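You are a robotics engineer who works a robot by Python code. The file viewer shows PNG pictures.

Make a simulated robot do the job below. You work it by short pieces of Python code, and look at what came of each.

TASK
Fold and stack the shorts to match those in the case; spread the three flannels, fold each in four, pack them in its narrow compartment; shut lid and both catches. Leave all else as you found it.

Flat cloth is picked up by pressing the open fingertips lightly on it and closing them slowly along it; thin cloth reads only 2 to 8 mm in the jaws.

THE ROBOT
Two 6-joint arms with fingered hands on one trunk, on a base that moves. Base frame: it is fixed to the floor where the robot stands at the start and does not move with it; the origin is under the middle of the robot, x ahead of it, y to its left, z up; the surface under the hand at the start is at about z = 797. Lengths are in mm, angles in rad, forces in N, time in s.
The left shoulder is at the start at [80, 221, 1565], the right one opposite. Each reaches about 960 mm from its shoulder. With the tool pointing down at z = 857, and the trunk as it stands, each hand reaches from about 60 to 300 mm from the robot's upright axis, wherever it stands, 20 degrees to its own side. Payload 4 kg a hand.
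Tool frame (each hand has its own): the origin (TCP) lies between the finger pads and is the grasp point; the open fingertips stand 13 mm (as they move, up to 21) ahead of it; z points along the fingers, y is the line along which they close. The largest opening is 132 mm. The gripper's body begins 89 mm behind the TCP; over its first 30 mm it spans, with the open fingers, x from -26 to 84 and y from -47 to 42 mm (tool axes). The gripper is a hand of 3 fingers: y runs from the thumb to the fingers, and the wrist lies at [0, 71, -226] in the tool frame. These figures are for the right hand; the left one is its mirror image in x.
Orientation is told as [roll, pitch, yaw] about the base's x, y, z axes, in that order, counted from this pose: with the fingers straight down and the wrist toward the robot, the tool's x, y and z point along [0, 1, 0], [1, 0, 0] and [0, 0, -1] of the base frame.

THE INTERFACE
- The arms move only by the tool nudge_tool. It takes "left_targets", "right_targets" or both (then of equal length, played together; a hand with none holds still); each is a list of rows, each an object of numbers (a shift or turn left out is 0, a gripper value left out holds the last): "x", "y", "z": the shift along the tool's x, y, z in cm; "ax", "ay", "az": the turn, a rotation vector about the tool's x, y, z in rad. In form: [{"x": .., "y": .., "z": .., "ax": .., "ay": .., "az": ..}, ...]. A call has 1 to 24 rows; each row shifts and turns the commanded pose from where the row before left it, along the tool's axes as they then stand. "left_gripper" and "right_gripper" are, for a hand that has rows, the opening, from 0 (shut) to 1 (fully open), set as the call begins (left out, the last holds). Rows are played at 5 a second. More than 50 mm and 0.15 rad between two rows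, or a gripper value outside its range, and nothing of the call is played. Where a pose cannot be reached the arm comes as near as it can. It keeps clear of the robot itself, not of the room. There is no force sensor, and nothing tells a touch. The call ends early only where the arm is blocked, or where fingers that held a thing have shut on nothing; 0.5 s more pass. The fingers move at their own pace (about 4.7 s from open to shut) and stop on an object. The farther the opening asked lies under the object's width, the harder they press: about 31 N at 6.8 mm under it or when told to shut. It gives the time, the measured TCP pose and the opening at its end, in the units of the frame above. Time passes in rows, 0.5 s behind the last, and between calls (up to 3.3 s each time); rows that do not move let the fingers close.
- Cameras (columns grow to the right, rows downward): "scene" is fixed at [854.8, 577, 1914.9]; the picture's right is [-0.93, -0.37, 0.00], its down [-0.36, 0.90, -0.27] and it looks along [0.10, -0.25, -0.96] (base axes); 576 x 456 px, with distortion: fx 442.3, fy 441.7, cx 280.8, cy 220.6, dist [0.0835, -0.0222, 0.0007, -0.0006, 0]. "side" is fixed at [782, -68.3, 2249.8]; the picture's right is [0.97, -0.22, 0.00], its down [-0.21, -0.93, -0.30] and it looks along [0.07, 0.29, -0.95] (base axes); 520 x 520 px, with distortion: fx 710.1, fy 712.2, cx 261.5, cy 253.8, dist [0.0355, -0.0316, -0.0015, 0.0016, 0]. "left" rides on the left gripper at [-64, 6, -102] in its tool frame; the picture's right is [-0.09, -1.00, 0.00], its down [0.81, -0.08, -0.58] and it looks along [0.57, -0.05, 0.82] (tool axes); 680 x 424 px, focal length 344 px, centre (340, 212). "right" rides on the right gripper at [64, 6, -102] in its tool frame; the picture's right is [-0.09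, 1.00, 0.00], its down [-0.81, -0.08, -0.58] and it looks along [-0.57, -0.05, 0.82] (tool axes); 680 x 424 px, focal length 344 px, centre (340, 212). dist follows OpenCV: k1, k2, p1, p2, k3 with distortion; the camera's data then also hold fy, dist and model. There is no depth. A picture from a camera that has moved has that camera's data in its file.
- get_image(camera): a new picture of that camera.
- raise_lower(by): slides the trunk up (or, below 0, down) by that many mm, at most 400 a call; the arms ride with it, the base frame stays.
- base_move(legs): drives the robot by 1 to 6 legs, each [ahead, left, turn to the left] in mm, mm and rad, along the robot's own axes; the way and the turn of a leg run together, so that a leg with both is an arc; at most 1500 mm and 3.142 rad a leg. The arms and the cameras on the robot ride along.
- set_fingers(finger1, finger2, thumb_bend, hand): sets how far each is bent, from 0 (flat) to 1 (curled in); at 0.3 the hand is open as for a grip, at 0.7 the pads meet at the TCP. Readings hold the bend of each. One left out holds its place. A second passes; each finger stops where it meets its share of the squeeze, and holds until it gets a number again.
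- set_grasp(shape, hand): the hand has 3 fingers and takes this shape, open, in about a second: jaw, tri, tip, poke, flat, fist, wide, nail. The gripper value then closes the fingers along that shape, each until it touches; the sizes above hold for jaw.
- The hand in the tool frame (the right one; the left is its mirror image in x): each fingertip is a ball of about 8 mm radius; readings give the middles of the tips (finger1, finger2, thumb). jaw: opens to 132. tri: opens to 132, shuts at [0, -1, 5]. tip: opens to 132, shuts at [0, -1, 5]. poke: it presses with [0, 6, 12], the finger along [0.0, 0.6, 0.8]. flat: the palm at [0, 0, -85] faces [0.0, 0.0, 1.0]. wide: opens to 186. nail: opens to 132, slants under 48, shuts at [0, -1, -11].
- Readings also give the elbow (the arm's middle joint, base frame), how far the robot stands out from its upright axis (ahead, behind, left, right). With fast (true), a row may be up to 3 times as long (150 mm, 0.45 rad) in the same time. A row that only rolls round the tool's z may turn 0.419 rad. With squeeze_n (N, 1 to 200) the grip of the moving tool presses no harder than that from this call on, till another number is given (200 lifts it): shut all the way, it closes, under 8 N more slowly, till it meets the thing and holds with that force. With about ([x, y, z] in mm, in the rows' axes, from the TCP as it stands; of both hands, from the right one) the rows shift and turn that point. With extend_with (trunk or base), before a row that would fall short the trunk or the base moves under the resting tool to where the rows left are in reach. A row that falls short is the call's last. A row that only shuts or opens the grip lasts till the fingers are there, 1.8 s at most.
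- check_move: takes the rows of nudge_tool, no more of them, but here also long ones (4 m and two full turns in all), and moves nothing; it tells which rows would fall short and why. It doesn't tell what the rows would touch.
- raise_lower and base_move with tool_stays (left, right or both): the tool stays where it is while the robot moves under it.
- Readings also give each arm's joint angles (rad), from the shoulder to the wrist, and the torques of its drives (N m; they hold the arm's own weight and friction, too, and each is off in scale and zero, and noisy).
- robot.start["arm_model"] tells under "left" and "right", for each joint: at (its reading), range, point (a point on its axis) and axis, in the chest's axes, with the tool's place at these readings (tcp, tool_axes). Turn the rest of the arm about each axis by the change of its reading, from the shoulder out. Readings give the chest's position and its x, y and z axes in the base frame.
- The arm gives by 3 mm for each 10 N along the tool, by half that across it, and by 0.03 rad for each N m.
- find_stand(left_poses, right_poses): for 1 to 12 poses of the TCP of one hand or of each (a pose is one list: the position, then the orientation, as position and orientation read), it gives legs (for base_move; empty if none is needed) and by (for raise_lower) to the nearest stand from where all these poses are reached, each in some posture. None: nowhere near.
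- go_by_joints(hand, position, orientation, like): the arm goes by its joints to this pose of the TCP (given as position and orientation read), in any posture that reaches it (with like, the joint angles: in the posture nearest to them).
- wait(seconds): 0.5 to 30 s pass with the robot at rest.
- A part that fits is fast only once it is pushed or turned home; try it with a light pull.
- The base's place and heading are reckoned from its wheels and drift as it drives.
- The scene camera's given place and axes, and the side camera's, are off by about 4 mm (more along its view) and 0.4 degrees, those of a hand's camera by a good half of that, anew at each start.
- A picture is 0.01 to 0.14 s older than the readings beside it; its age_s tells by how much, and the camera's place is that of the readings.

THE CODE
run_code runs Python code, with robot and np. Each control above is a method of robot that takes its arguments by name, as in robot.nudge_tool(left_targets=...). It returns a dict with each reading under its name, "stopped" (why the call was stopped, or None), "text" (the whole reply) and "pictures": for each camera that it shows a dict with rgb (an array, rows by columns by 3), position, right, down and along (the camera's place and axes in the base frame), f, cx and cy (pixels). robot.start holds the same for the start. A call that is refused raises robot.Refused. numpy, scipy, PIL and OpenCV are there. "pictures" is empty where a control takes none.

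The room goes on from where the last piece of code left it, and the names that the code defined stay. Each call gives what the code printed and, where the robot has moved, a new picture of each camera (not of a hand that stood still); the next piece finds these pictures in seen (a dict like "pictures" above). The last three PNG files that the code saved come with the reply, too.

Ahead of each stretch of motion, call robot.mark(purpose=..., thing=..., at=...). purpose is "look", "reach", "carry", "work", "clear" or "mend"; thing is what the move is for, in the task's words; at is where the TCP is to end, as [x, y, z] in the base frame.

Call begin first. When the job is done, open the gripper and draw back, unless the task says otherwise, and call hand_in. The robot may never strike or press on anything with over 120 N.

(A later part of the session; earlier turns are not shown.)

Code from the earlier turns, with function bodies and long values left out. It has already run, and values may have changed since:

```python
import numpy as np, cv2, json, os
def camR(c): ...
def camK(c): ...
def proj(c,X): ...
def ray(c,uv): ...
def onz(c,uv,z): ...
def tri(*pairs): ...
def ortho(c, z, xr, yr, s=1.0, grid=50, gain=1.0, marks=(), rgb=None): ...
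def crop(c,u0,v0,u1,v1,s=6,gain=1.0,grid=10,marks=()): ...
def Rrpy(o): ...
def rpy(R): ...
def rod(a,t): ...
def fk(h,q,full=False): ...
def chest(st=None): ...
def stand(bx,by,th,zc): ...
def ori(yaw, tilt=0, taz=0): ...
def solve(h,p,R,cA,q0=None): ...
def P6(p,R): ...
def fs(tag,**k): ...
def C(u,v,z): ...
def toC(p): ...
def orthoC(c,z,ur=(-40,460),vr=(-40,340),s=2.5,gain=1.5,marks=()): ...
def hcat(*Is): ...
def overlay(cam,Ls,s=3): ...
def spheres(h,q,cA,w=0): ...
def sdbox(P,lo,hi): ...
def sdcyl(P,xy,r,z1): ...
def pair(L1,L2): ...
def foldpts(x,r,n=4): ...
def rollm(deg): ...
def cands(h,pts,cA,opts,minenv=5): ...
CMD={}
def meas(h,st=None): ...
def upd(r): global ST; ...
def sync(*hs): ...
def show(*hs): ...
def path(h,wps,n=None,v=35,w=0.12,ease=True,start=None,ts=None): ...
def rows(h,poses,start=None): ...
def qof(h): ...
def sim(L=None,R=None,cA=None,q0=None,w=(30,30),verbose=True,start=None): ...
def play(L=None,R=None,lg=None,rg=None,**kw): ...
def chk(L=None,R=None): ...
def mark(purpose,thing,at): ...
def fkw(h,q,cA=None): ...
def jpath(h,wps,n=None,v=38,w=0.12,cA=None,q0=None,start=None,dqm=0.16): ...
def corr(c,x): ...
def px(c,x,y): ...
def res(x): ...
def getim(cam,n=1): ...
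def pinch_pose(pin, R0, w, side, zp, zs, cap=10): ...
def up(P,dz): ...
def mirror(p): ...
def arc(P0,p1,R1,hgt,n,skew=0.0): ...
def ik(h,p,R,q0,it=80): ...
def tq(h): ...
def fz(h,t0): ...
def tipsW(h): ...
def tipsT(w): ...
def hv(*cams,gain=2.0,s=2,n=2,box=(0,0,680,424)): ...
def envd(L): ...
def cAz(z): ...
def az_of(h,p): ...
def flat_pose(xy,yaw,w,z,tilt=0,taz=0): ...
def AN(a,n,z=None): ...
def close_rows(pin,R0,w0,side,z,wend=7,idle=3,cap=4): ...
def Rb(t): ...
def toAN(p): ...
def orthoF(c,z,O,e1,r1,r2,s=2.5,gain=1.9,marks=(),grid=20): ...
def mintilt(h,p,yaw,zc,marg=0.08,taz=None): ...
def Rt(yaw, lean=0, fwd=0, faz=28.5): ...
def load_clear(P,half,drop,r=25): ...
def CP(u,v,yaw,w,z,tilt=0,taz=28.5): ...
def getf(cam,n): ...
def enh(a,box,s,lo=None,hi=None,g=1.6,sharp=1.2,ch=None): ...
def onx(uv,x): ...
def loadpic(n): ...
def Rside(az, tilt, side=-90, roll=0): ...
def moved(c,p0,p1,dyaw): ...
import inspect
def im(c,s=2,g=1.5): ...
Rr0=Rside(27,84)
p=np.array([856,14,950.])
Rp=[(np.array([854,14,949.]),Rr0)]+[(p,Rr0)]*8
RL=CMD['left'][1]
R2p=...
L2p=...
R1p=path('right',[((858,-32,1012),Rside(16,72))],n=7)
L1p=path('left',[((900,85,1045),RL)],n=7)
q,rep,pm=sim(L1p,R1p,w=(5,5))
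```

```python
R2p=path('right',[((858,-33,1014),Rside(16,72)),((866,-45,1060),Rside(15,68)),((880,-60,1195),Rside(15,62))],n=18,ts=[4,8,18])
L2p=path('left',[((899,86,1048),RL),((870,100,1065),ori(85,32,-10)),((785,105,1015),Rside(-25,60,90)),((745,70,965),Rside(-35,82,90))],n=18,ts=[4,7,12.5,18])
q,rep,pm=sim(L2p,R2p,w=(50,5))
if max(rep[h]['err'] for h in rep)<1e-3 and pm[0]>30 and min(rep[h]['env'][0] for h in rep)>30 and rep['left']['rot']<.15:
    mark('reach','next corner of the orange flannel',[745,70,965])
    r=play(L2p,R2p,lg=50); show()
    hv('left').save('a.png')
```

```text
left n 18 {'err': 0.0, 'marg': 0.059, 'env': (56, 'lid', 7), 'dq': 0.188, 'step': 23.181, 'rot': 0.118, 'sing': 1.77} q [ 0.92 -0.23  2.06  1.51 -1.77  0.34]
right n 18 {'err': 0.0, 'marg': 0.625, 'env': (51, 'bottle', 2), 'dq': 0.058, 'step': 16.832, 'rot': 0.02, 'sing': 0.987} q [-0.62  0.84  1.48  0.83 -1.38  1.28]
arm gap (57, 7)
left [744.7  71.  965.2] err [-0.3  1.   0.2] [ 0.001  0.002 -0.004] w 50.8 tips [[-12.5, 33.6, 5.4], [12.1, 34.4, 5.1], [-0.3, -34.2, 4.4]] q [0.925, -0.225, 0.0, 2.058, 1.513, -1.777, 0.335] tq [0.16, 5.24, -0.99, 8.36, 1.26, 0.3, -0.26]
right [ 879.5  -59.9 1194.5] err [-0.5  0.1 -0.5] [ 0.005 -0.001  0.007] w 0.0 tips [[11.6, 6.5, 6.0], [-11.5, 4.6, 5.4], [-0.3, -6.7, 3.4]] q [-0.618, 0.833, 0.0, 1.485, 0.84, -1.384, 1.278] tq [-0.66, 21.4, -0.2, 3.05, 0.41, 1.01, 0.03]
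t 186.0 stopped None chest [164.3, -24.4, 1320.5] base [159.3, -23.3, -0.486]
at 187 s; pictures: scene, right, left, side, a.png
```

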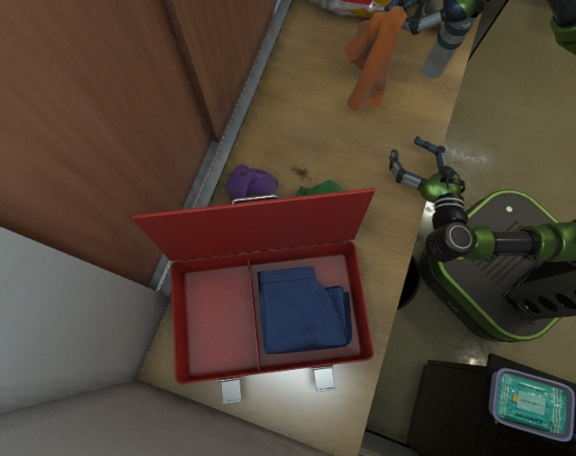

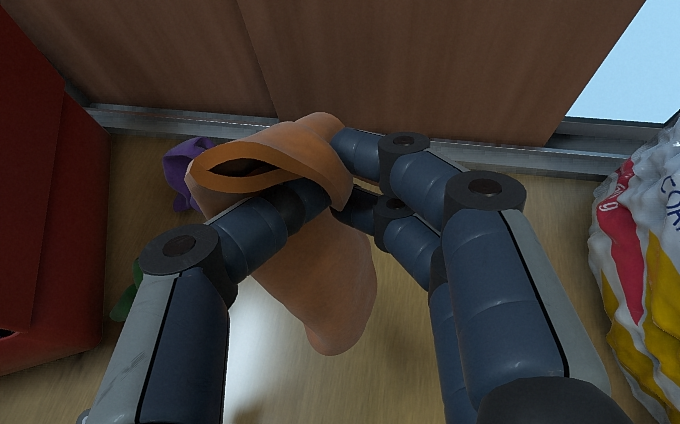

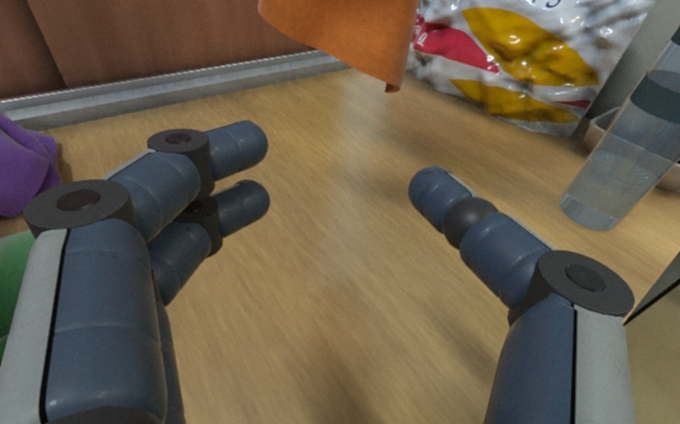

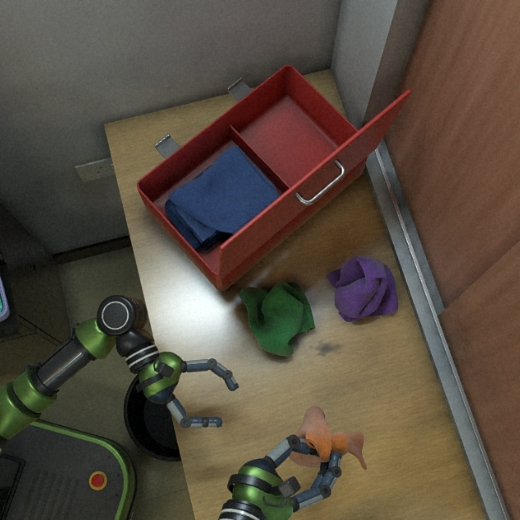

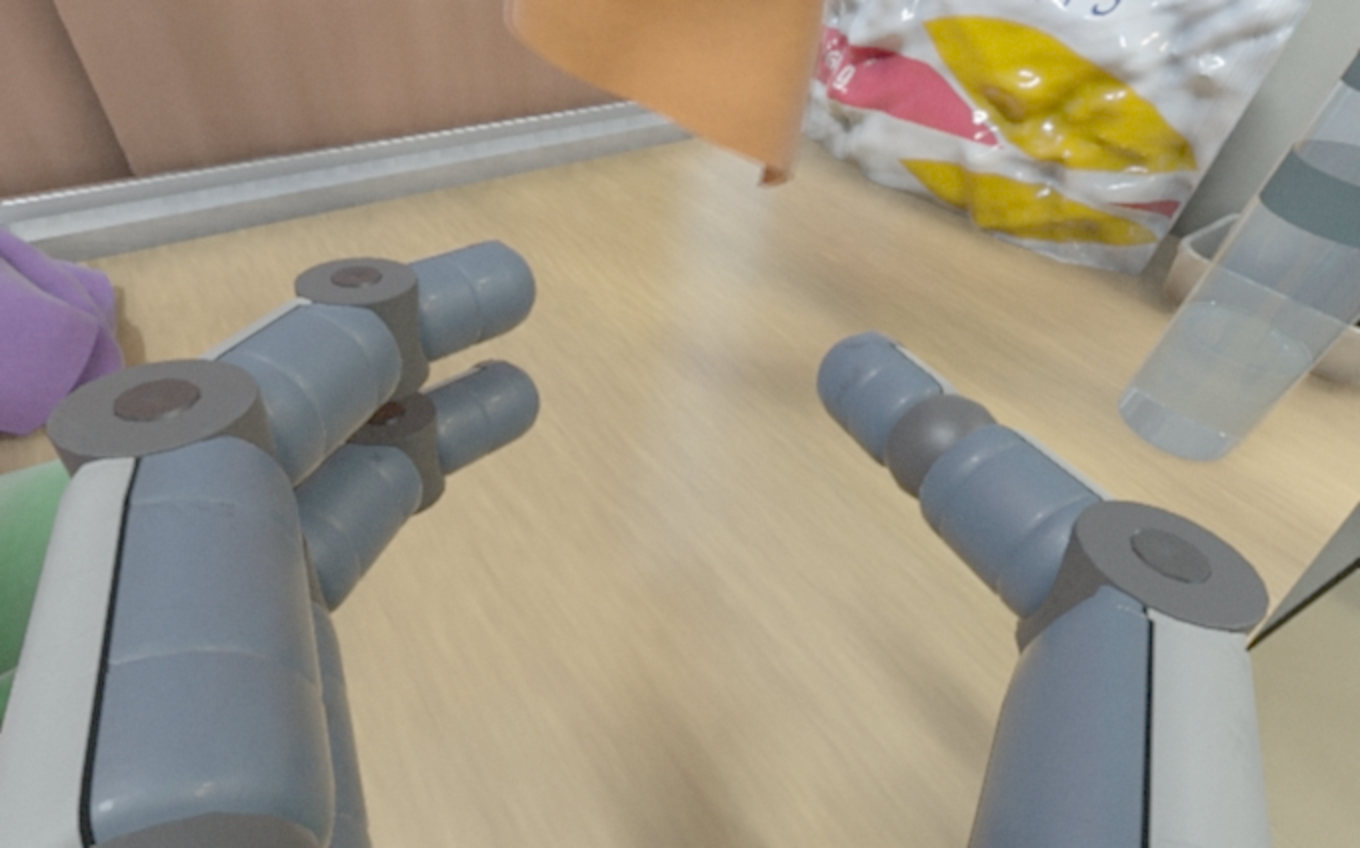

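```python
S=getim('scene',3); D=getim('side',3); La=getim('left',1); Ra=getim('right',1)
hcat(crop(S,320,0,440,130,6,gain=1.8,grid=10),crop(D,280,390,390,500,7,gain=1.8,grid=10)).save('a.png')
hcat(crop(La,230,0,450,130,4,gain=1.8,grid=10),crop(Ra,160,90,420,380,3,gain=2.2,grid=20)).save('b.png')
```

```text
at 188 s; pictures: a.png, b.png
```

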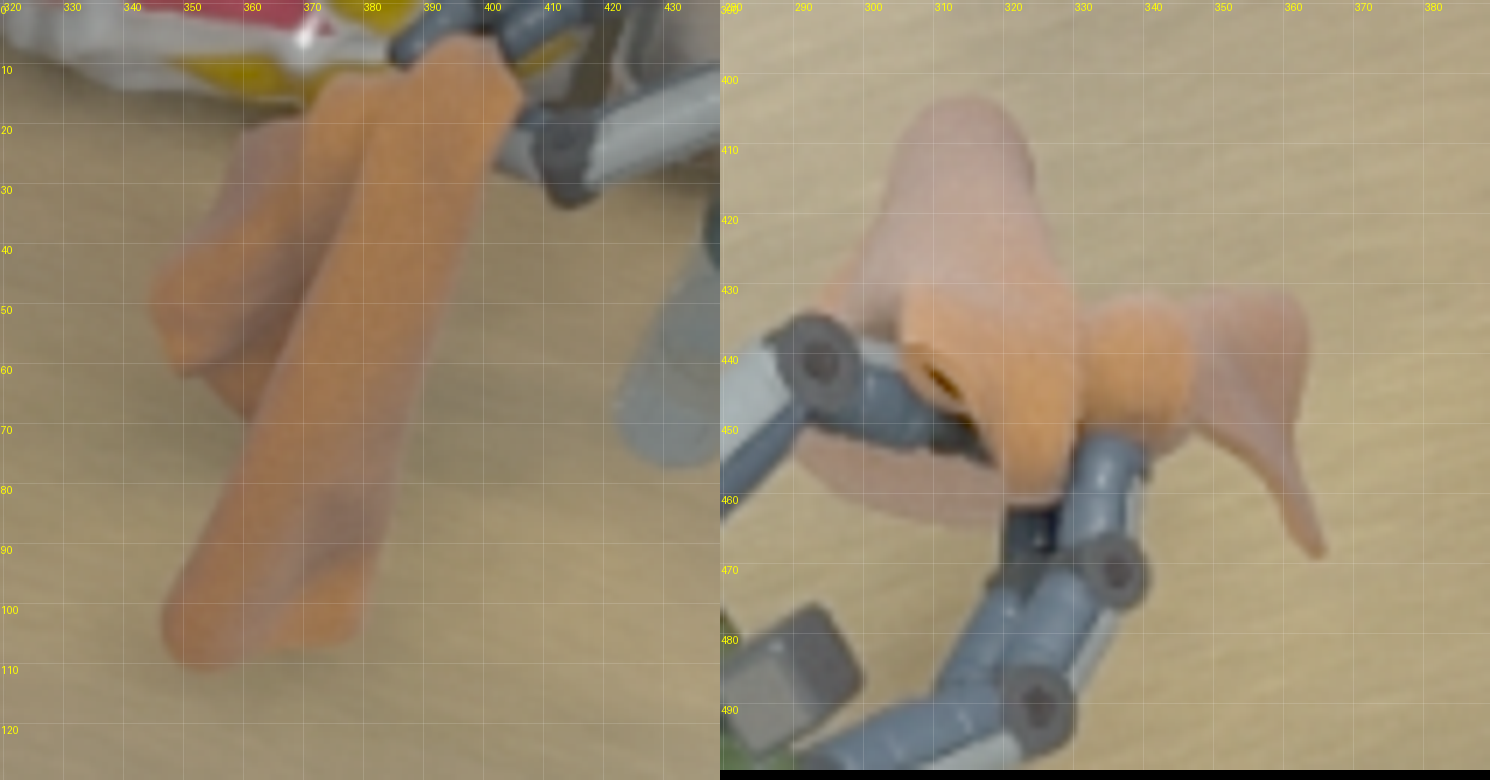

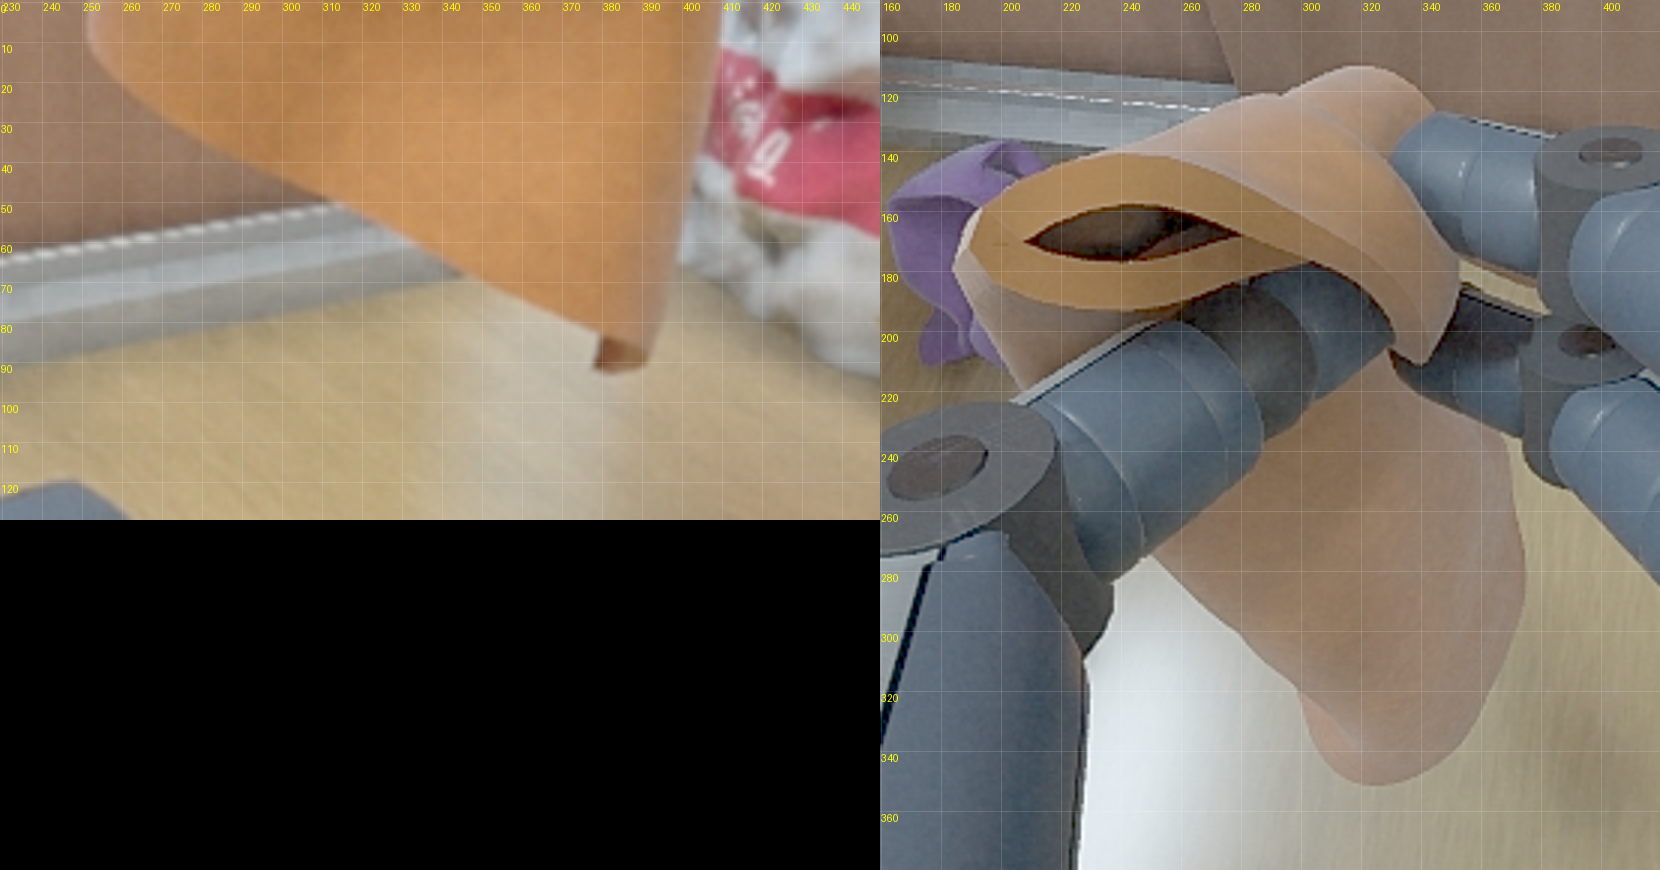

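```python
def epi(cA_,px,cB,zs):
    for z in zs:
        P=onz(cA_,*px,z) if len(inspect.signature(onz).parameters)==4 else onz(cA_,px,z)
        print(z,np.round(P,0),[np.round(proj(c,np.array([P[0],P[1],z])),0) for c in cB])
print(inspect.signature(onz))
print('left lowest'); epi(La,(385,91),[S,D,Ra],[960,945,930,915,900])
print('left bend'); epi(La,(251,8),[S,D,Ra],[1010,1000,990,980,970])
print('side tip'); epi(D,(366,469),[S,La,Ra],[1150,1120,1090,1060,1030,1000,970,940])
print('side top lobe'); epi(D,(315,403),[S,La,Ra],[1060,1030,1000,970,940])
```

```text
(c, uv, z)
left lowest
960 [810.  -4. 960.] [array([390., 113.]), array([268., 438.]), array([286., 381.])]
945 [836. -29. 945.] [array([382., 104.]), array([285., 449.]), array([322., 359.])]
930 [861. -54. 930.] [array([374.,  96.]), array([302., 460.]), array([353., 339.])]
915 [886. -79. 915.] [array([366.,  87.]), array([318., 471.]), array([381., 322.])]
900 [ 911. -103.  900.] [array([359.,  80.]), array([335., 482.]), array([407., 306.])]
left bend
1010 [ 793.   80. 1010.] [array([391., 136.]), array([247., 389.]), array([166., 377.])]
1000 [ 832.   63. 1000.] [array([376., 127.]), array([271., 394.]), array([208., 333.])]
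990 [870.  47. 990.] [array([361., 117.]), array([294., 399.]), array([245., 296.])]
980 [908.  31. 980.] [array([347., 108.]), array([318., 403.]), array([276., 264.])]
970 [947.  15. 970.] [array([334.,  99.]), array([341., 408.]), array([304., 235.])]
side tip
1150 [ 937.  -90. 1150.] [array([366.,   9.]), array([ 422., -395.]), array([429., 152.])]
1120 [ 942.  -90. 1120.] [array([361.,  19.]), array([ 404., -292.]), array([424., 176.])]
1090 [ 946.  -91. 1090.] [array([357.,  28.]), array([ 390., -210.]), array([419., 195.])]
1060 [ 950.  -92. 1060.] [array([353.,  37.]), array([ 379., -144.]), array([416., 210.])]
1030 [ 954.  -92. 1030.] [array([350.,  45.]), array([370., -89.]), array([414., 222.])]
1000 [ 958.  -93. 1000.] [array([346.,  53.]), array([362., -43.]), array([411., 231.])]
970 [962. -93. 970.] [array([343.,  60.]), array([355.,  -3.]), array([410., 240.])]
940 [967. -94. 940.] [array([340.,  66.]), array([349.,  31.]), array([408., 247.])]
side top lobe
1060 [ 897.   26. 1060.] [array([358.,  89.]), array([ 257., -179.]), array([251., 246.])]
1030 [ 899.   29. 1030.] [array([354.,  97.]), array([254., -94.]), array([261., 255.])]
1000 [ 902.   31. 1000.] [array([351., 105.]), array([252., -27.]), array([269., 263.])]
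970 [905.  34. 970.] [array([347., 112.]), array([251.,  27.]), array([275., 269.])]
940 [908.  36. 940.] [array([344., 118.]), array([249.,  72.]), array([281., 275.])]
at 188 s; pictures: none, as the robot has not moved
```

```python
RL0=Rside(-8,82,90)
Lp=path('left',[((758,5,962),Rside(-18,82,90)),((790,-24,960),RL0)],n=8)
q,rep,pm=sim(Lp,None,w=(45,5))
if rep['left']['err']<1e-3 and pm[0]>30 and rep['left']['env'][0]>30:
    mark('reach','lowest corner of the orange flannel',[846,-30,962])
    r=play(Lp,None,lg=44); show('left')
    Lb=getim('left',1)
    crop(Lb,160,0,520,260,4,gain=1.8,grid=20).save('a.png')
```

```text
left n 8 {'err': 0.0, 'marg': 0.297, 'env': (138, 'table', 6), 'dq': 0.189, 'step': 17.925, 'rot': 0.075, 'sing': 0.695} q [ 0.26 -0.35  2.14  1.11 -0.69  0.58]
arm gap (178, 7)
left [789.4 -23.2 960. ] err [-0.6  0.8  0. ] [-0.002  0.003 -0.001] w 42.5 tips [[-12.1, 30.1, 5.5], [12.0, 29.6, 6.5], [0.1, -30.7, 4.0]] q [0.264, -0.356, 0.0, 2.145, 1.122, -0.698, 0.578] tq [0.08, 4.6, -0.86, 9.22, 0.79, 0.55, -0.26]
t 190.5 stopped None chest [164.0, -24.6, 1320.5] base [159.3, -23.3, -0.486]
at 191 s; pictures: scene, left, side, a.png
```

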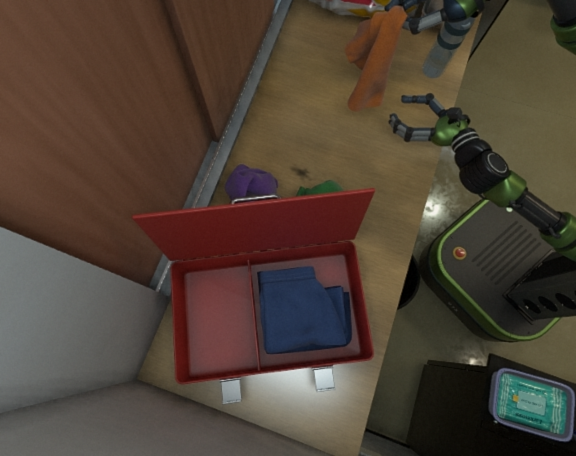

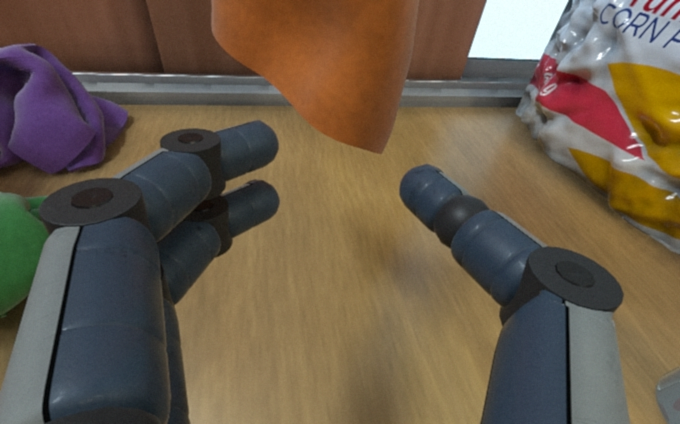

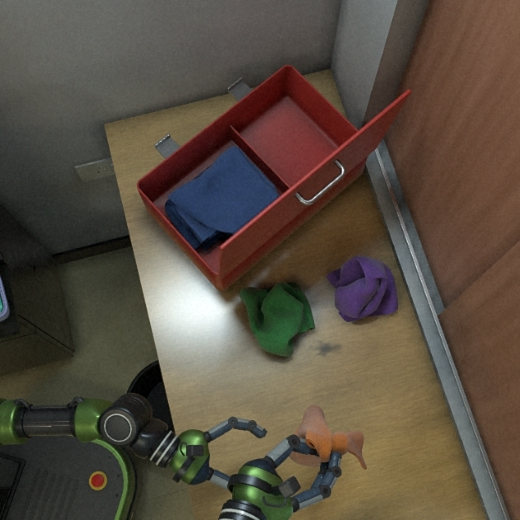

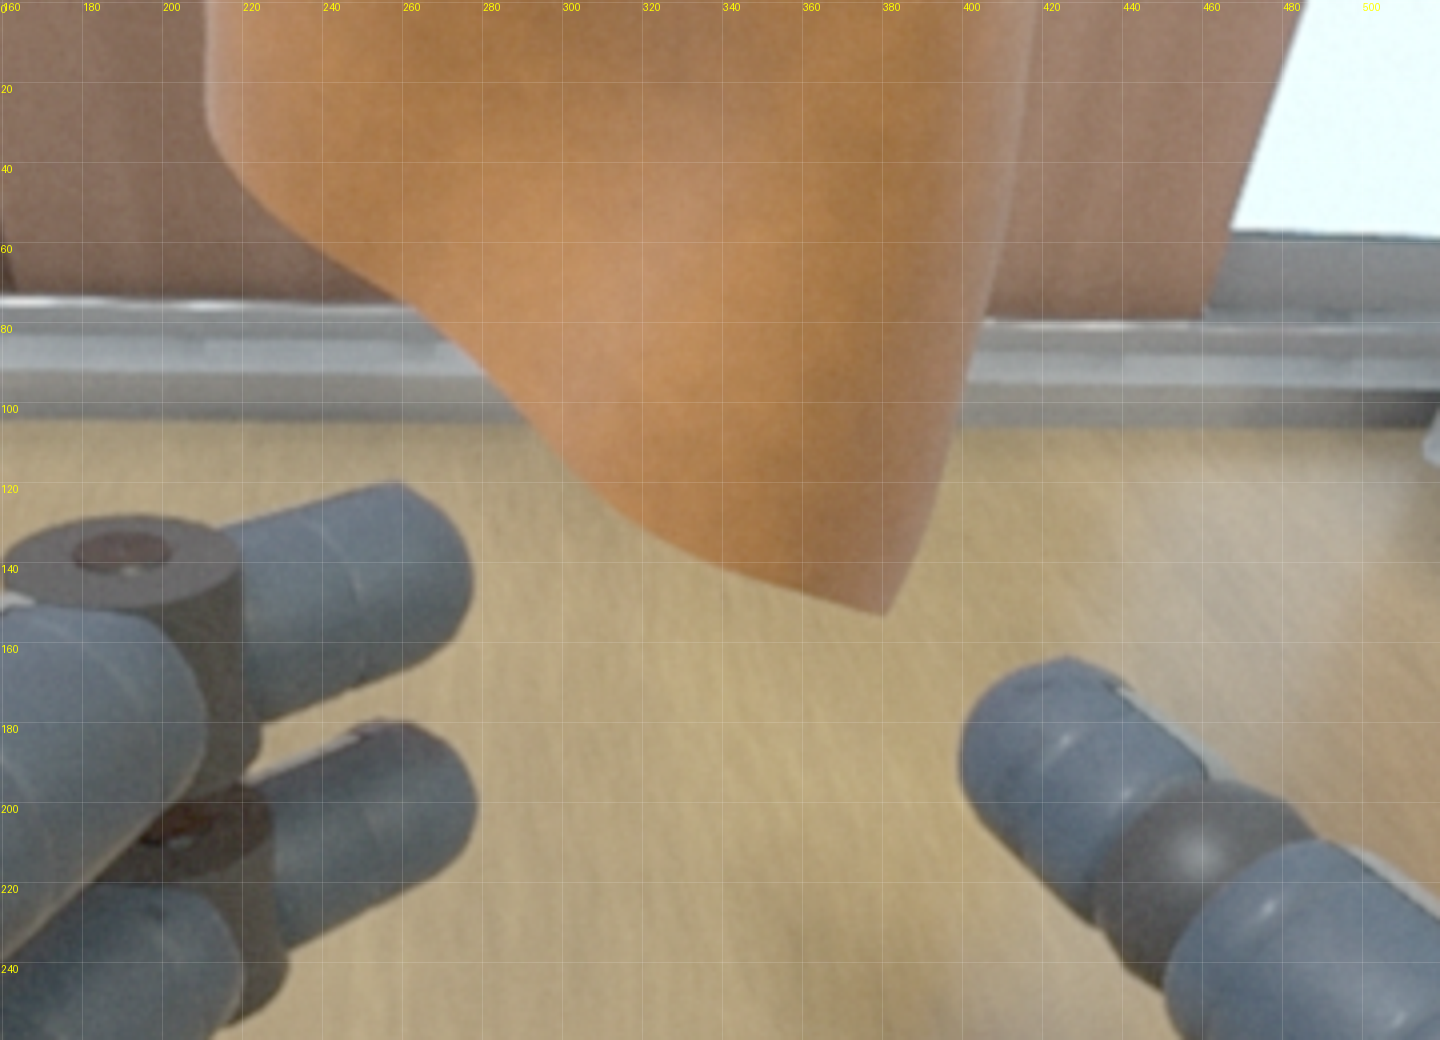

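```python
print(tri((La,(378,91)),(Lb,(381,153))))
print(tri((La,(391,87)),(Lb,(335,140))))
print(tri((La,(251,10)),(Lb,(211,30))))
S=getim('scene',3); D=getim('side',3); Ra=getim('right',2)
for px in [(381,153),(335,140),(305,120),(400,100)]:
    print(px); epi(Lb,px,[La,S,Ra,D],[965,955,945,935])
```

```text
(array([877. , -63.2, 919.3]), [2.2, 2.2])
(array([828.5, -25.6, 953.4]), [2.0, 2.0])
(array([902.3,  33.4, 977.9]), [2.4, 2.4])
(381, 153)
965 [805. -39. 965.] [array([437.,  77.]), array([397., 100.]), array([321., 398.]), array([269., 459.])]
955 [820. -44. 955.] [array([421.,  82.]), array([391.,  99.]), array([332., 380.]), array([278., 460.])]
945 [835. -49. 945.] [array([408.,  87.]), array([385.,  97.]), array([342., 365.]), array([287., 461.])]
935 [850. -55. 935.] [array([396.,  91.]), array([379.,  96.]), array([351., 351.]), array([296., 462.])]
(335, 140)
965 [814. -23. 965.] [array([407.,  75.]), array([392., 105.]), array([306., 382.]), array([272., 448.])]
955 [830. -26. 955.] [array([390.,  81.]), array([385., 104.]), array([315., 364.]), array([281., 447.])]
945 [846. -28. 945.] [array([375.,  85.]), array([378., 103.]), array([323., 347.]), array([290., 447.])]
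935 [862. -31. 935.] [array([362.,  89.]), array([371., 102.]), array([331., 333.]), array([299., 447.])]
(305, 120)
965 [829. -12. 965.] [array([377.,  68.]), array([384., 107.]), array([299., 361.]), array([279., 440.])]
955 [847. -13. 955.] [array([358.,  73.]), array([376., 106.]), array([307., 342.]), array([289., 438.])]
945 [865. -15. 945.] [array([342.,  77.]), array([368., 105.]), array([315., 324.]), array([299., 437.])]
935 [883. -16. 935.] [array([329.,  81.]), array([361., 105.]), array([322., 308.]), array([309., 435.])]
(400, 100)
965 [850. -59. 965.] [array([409.,  48.]), array([382.,  88.]), array([354., 348.]), array([297., 464.])]
955 [871. -66. 955.] [array([395.,  51.]), array([374.,  84.]), array([367., 328.]), array([310., 466.])]
945 [892. -74. 945.] [array([383.,  54.]), array([366.,  81.]), array([379., 310.]), array([322., 467.])]
935 [914. -82. 935.] [array([372.,  56.]), array([358.,  78.]), array([389., 293.]), array([335., 469.])]
at 191 s; pictures: none, as the robot has not moved
```

```python
Lb=getim('left',1)
RL0=Rside(-40,98,90)
Lp=path('left',[((795,-20,938),Rside(-24,90,90)),((820,-20,926),RL0)],n=9)
q,rep,pm=sim(Lp,None,w=(32,5))
if rep['left']['err']<1e-3 and pm[0]>30 and rep['left']['env'][0]>25:
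    r=play(Lp,None,lg=32); show('left')
    Lc=getim('left',1)
    crop(Lc,160,0,520,260,4,gain=1.8,grid=20).save('a.png')
```

```text
left n 9 {'err': 0.0, 'marg': 0.444, 'env': (40, 'table', 8), 'dq': 0.14, 'step': 8.464, 'rot': 0.086, 'sing': 0.736} q [ 0.61 -0.05  1.59  1.68 -1.53 -0.12]
arm gap (185, 0)
left [819.4 -18.9 925.8] err [-0.6  1.1 -0.2] [0.003 0.007 0.   ] w 31.0 tips [[-12.4, 24.3, 5.0], [12.0, 24.3, 5.2], [-0.3, -24.7, 4.3]] q [0.614, -0.052, 0.0, 1.597, 1.676, -1.532, -0.119] tq [-0.66, 9.18, -0.71, 9.17, 1.23, 0.2, -0.14]
t 192.9 stopped None chest [164.6, -24.6, 1320.5] base [159.3, -23.3, -0.486]
at 193 s; pictures: scene, left, side, a.png
```

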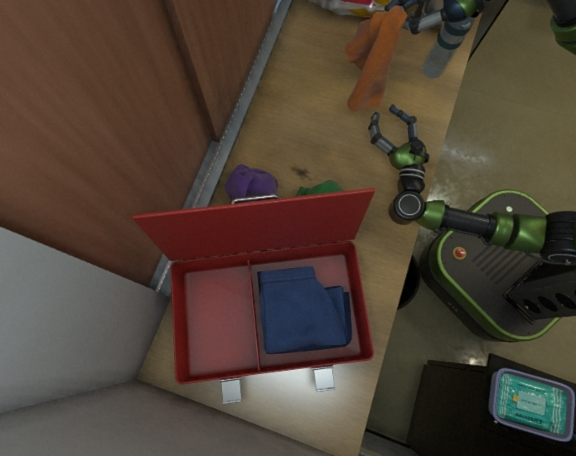

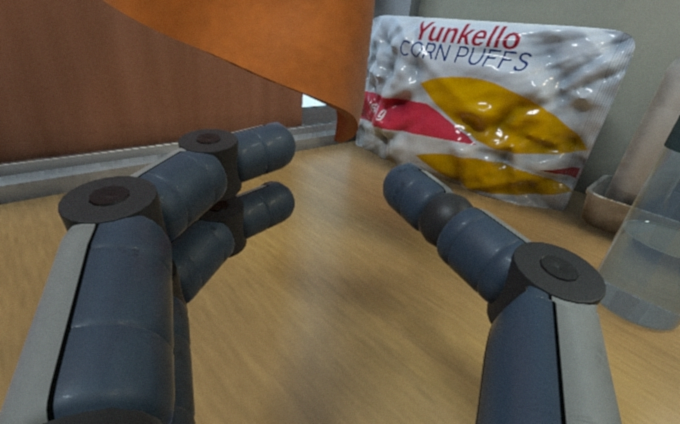

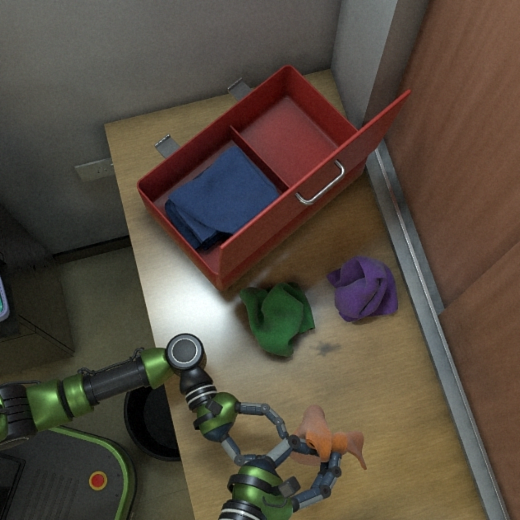

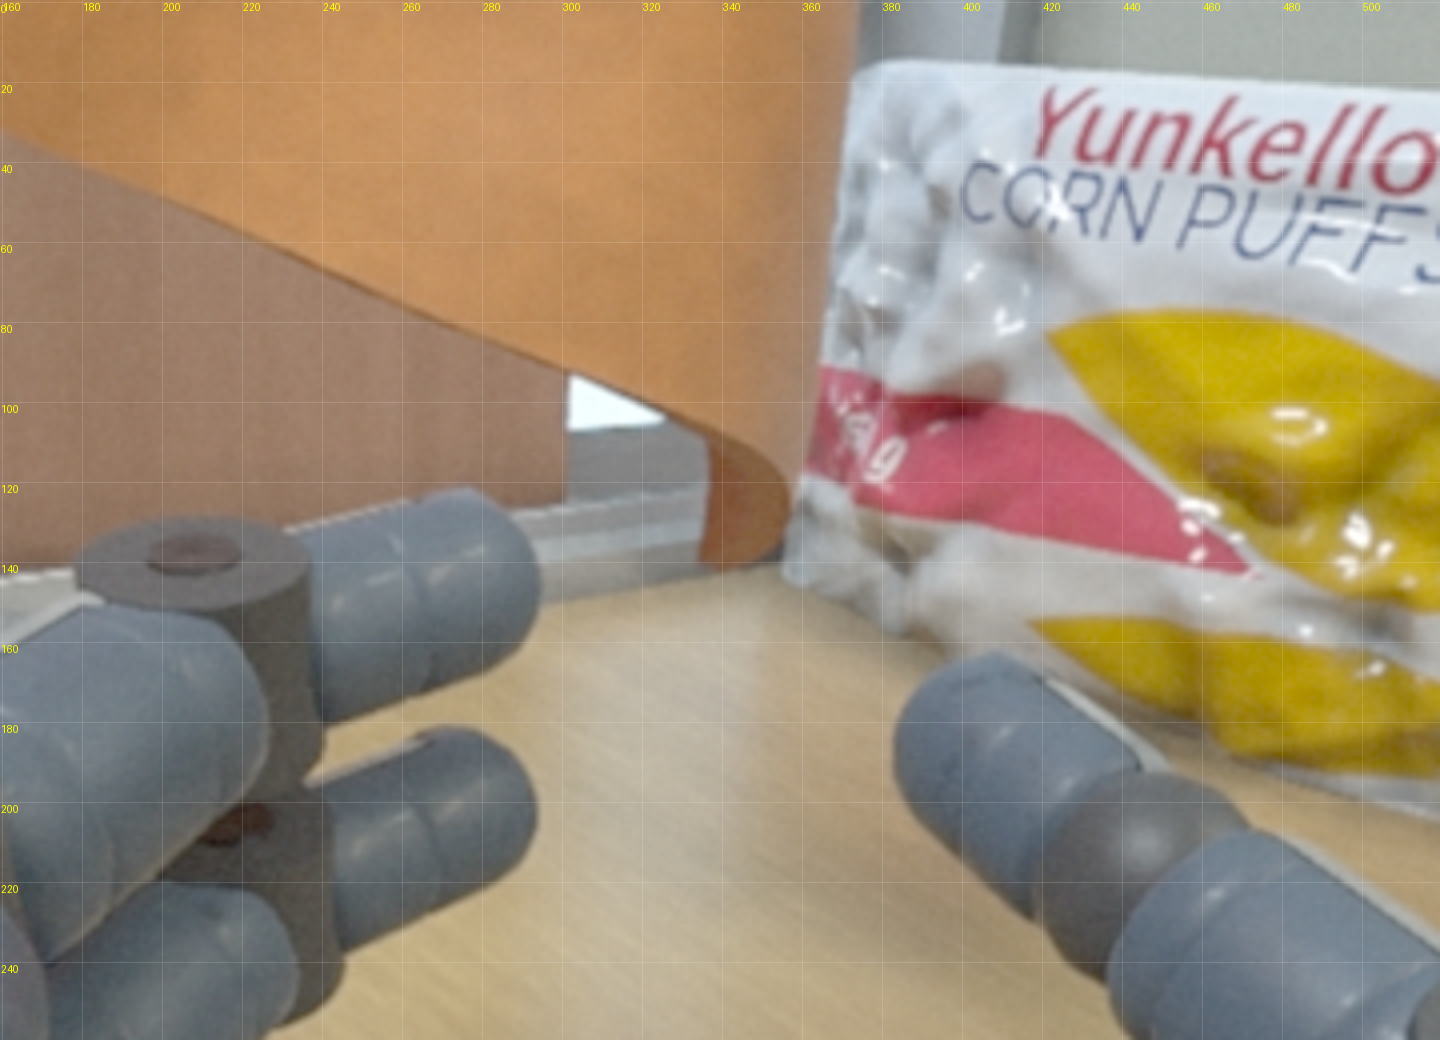

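```python
print(tri((Lc,(335,141)),(Lb,(381,153))))
print(tri((Lc,(340,141)),(Lb,(381,153)),(La,(378,91))))
print(tri((Lc,(356,125)),(Lb,(345,143))))
print(tri((Lc,(336,109)),(Lb,(305,120))))
```

```text
(array([871.6, -61. , 922.3]), [1.8, 1.8])
(array([872.2, -61.2, 922.6]), [1.9, 2.4, 3.1])
(array([833.5, -32.5, 946.9]), [3.7, 3.7])
(array([827.1, -14.3, 958.2]), [7.0, 7.0])
at 193 s; pictures: none, as the robot has not moved
```

```python
Lp=path('left',[((852,-47,927),RL0),((859,-53,943),RL0)],n=6)
q,rep,pm=sim(Lp,None,w=(32,5))
r=play(Lp,None); 
Ld=getim('left',1)
r=play([Lp[-1]]*7,None,lg=0); show('left')
Le=getim('left',1)
hcat(crop(Ld,160,0,520,300,2,gain=1.8,grid=0),crop(Le,160,0,520,300,2,gain=1.8,grid=0)).save('a.png')
```

```text
left n 6 {'err': 0.0, 'marg': 0.492, 'env': (40, 'table', 0), 'dq': 0.028, 'step': 13.473, 'rot': 0.0, 'sing': 1.431} q [ 0.52  0.04  1.54  1.68 -1.43 -0.09]
arm gap (207, 5)
left [859.  -52.4 942.5] err [ 0.   0.6 -0.5] [0.003 0.007 0.   ] w 0.0 tips [[-11.5, 4.9, 6.3], [11.8, 2.7, 6.2], [-0.2, -5.5, 5.7]] q [0.518, 0.04, 0.0, 1.545, 1.674, -1.431, -0.087] tq [-0.78, 10.07, -0.9, 8.95, 1.23, 0.18, -0.23]
t 198.1 stopped None chest [164.9, -24.6, 1320.5] base [159.4, -23.3, -0.486]
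at 198 s; pictures: scene, left, side, a.png
```

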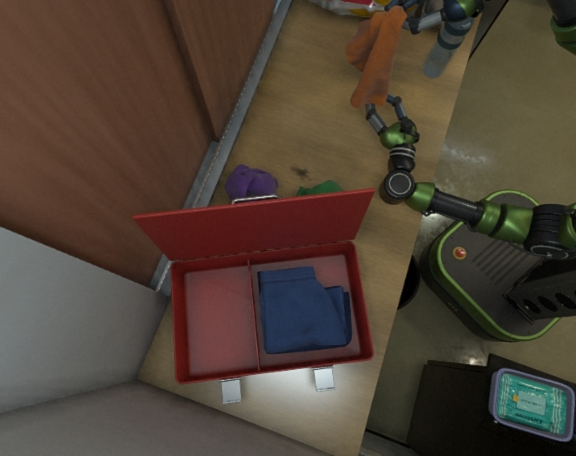

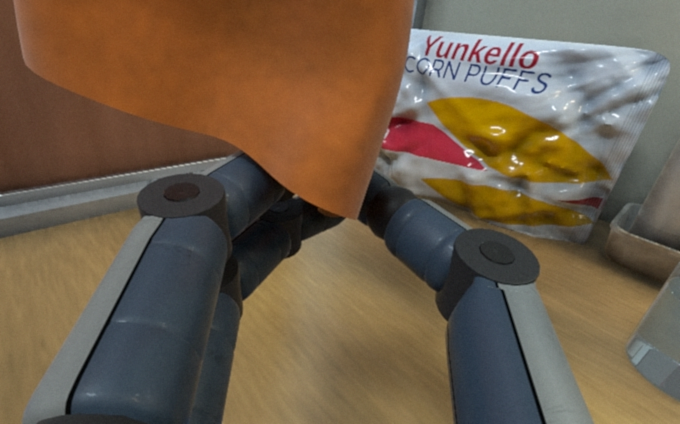

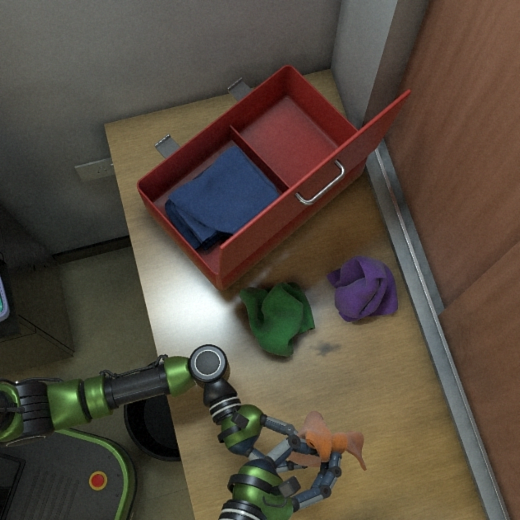

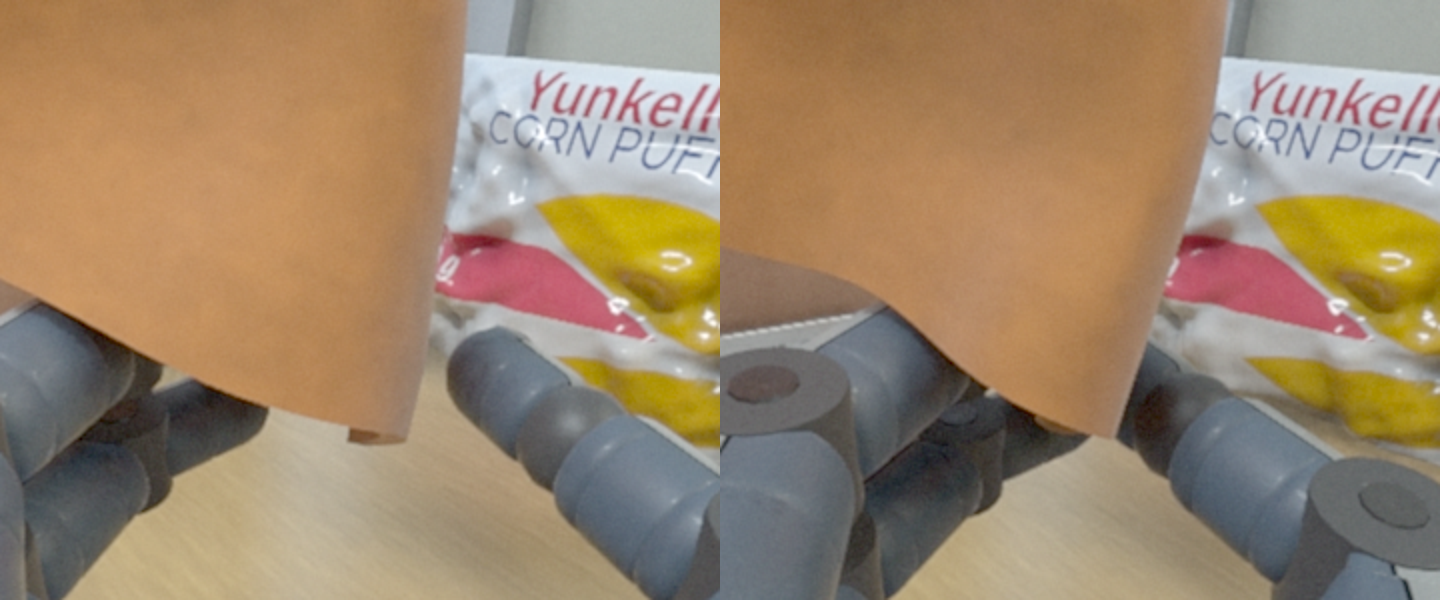

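```python
Lp=path('left',[((862,30,990),Rside(-32,85,90)),((865,105,1110),Rside(-20,62,90))],n=13)
Rp=path('right',[((875,-100,1115),Rside(10,58))],n=13)
print([round(np.linalg.norm(a[0]-b[0])) for a,b in zip(Rp,Lp)])
q,rep,pm=sim(Lp,Rp,w=(5,5))
if max(rep[h]['err'] for h in rep)<1e-3 and pm[0]>30 and min(rep[h]['env'][0] for h in rep)>25:
    mark('work','orange flannel: spread',[865,105,1110])
    r=play(Lp,Rp); show()
    S=getim('scene',3); D=getim('side',3)
    hcat(crop(S,280,0,460,170,5,gain=1.6,grid=0),crop(D,240,330,400,510,5,gain=1.6,grid=0)).save('a.png')
```

```text
[248, 237, 225, 215, 206, 199, 193, 190, 189, 191, 197, 202, 205]
left n 13 {'err': 0.0, 'marg': 0.251, 'env': (54, 'lid', 11), 'dq': 0.133, 'step': 22.414, 'rot': 0.067, 'sing': 1.434} q [ 0.77  0.28  2.2   1.2  -1.76  1.24]
right n 13 {'err': 0.0, 'marg': 0.627, 'env': (118, 'bottle', 12), 'dq': 0.012, 'step': 7.963, 'rot': 0.01, 'sing': 1.332} q [-0.58  0.71  1.5   0.79 -1.33  1.28]
arm gap (123, 10)
left [ 865.6  105.8 1110.3] err [0.6 0.8 0.3] [ 0.004  0.004 -0.004] w 0.0 tips [[-11.5, 4.9, 6.3], [12.4, 1.4, 5.1], [-0.8, -4.8, 4.0]] q [0.773, 0.284, 0.0, 2.201, 1.208, -1.763, 1.241] tq [0.02, 13.32, -0.66, 7.47, 0.74, 1.11, -0.15]
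right [ 875.1  -99.6 1114.6] err [ 0.1  0.4 -0.4] [0.002 0.002 0.005] w 0.0 tips [[11.6, 6.5, 6.0], [-11.5, 4.6, 5.4], [-0.3, -6.7, 3.4]] q [-0.581, 0.712, 0.0, 1.503, 0.798, -1.337, 1.276] tq [0.11, 19.76, 0.37, 2.17, 0.2, 0.97, 0.11]
t 201.2 stopped None chest [165.0, -24.3, 1320.4] base [159.3, -23.3, -0.486]
at 202 s; pictures: scene, right, left, side, a.png
```

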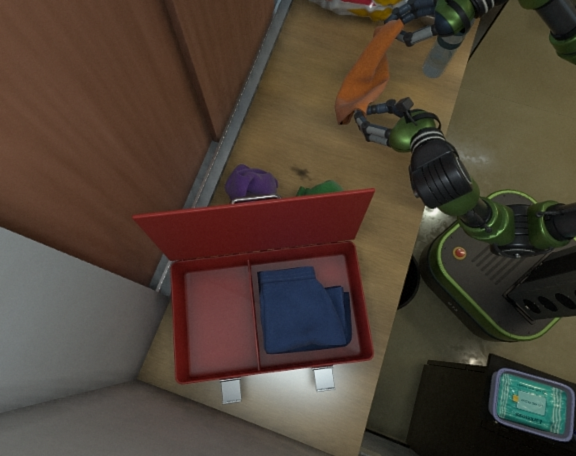

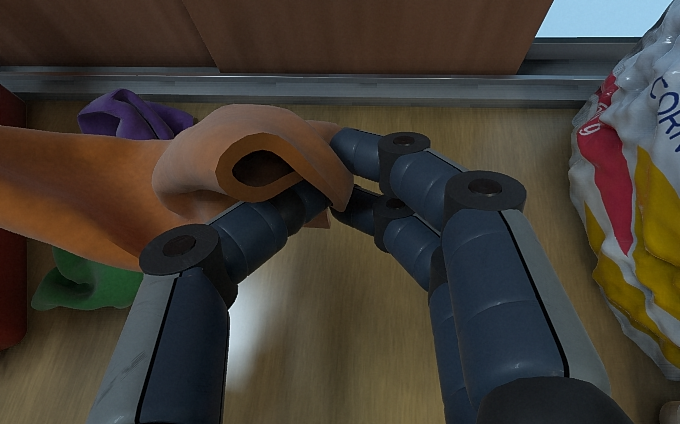

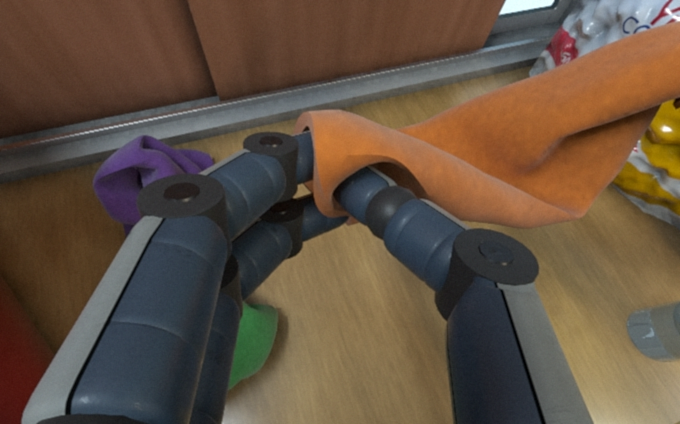

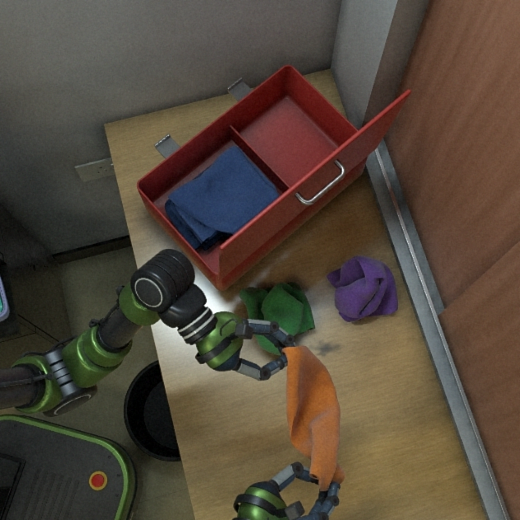

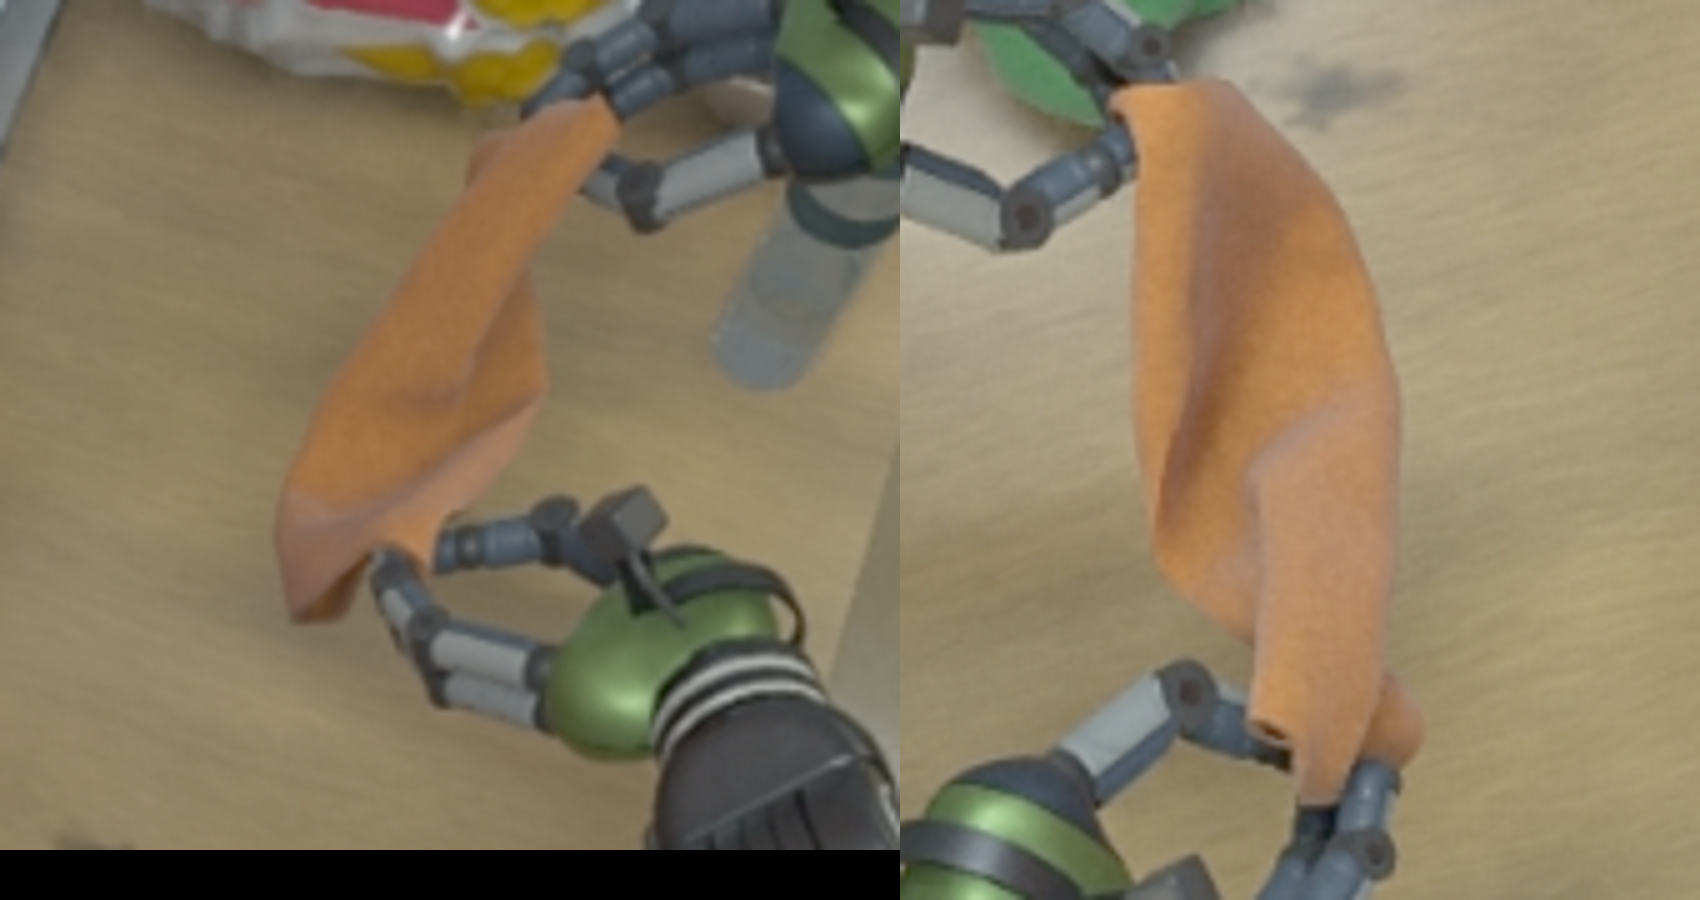

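```python
Rp=path('right',[((874,-102,1116),Rside(10,58)),((835,-125,1120),Rside(10,62)),((745,-100,1050),Rside(14,82)),((715,-60,985),Rside(22,98))],n=18,ts=[4,7.5,13,18])
Lp=path('left',[((865,106,1112),Rside(-20,62,90)),((872,100,1140),Rside(-20,62,90)),((885,30,1190),Rside(-15,58,90))],n=18,ts=[4,8,18])
q,rep,pm=sim(Lp,Rp,w=(5,40))
if max(rep[h]['err'] for h in rep)<1e-3 and pm[0]>30 and min(rep[h]['env'][0] for h in rep)>25 and rep['right']['rot']<.15:
    mark('reach','next corner of the orange flannel',[715,-60,985])
    r=play(Lp,Rp,rg=36); show()
    S=getim('scene',3); D=getim('side',3); Ra=getim('right',1)
    hcat(crop(S,280,0,460,170,5,gain=1.6,grid=10),crop(D,240,330,400,510,5,gain=1.6,grid=10)).save('a.png')
    crop(Ra,160,0,520,260,4,gain=2,grid=20).save('b.png')
```

```text
left n 18 {'err': 0.0, 'marg': 0.225, 'env': (54, 'lid', 0), 'dq': 0.034, 'step': 11.848, 'rot': 0.012, 'sing': 1.756} q [ 0.52  0.51  2.24  0.97 -1.78  1.6 ]
right n 18 {'err': 0.0, 'marg': 0.649, 'env': (69, 'bottle', 10), 'dq': 0.175, 'step': 28.128, 'rot': 0.072, 'sing': 0.947} q [-0.61  0.07  1.63  1.61 -0.96 -0.01]
arm gap (120, 0)
left [ 886.2   30.2 1189.9] err [ 1.2  0.2 -0.1] [-0.    -0.002 -0.005] w 0.0 tips [[-11.5, 4.9, 6.3], [12.4, 1.4, 5.1], [-0.8, -4.8, 4.0]] q [0.529, 0.503, 0.0, 2.239, 0.974, -1.778, 1.59] tq [-0.14, 16.08, -0.8, 5.69, 0.6, 1.05, -0.15]
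right [714.7 -60.7 984.9] err [-0.3 -0.7 -0.1] [0.004 0.002 0.002] w 37.1 tips [[12.1, 26.1, 4.9], [-12.1, 25.7, 5.1], [-0.1, -28.1, 4.0]] q [-0.604, 0.065, 0.0, 1.632, 1.62, -0.965, -0.012] tq [-0.15, 11.44, 0.78, 3.44, 0.3, -0.24, -0.02]
t 206.8 stopped None chest [164.3, -24.7, 1320.5] base [159.3, -23.3, -0.486]
at 208 s; pictures: scene, right, left, side, a.png, b.png
```

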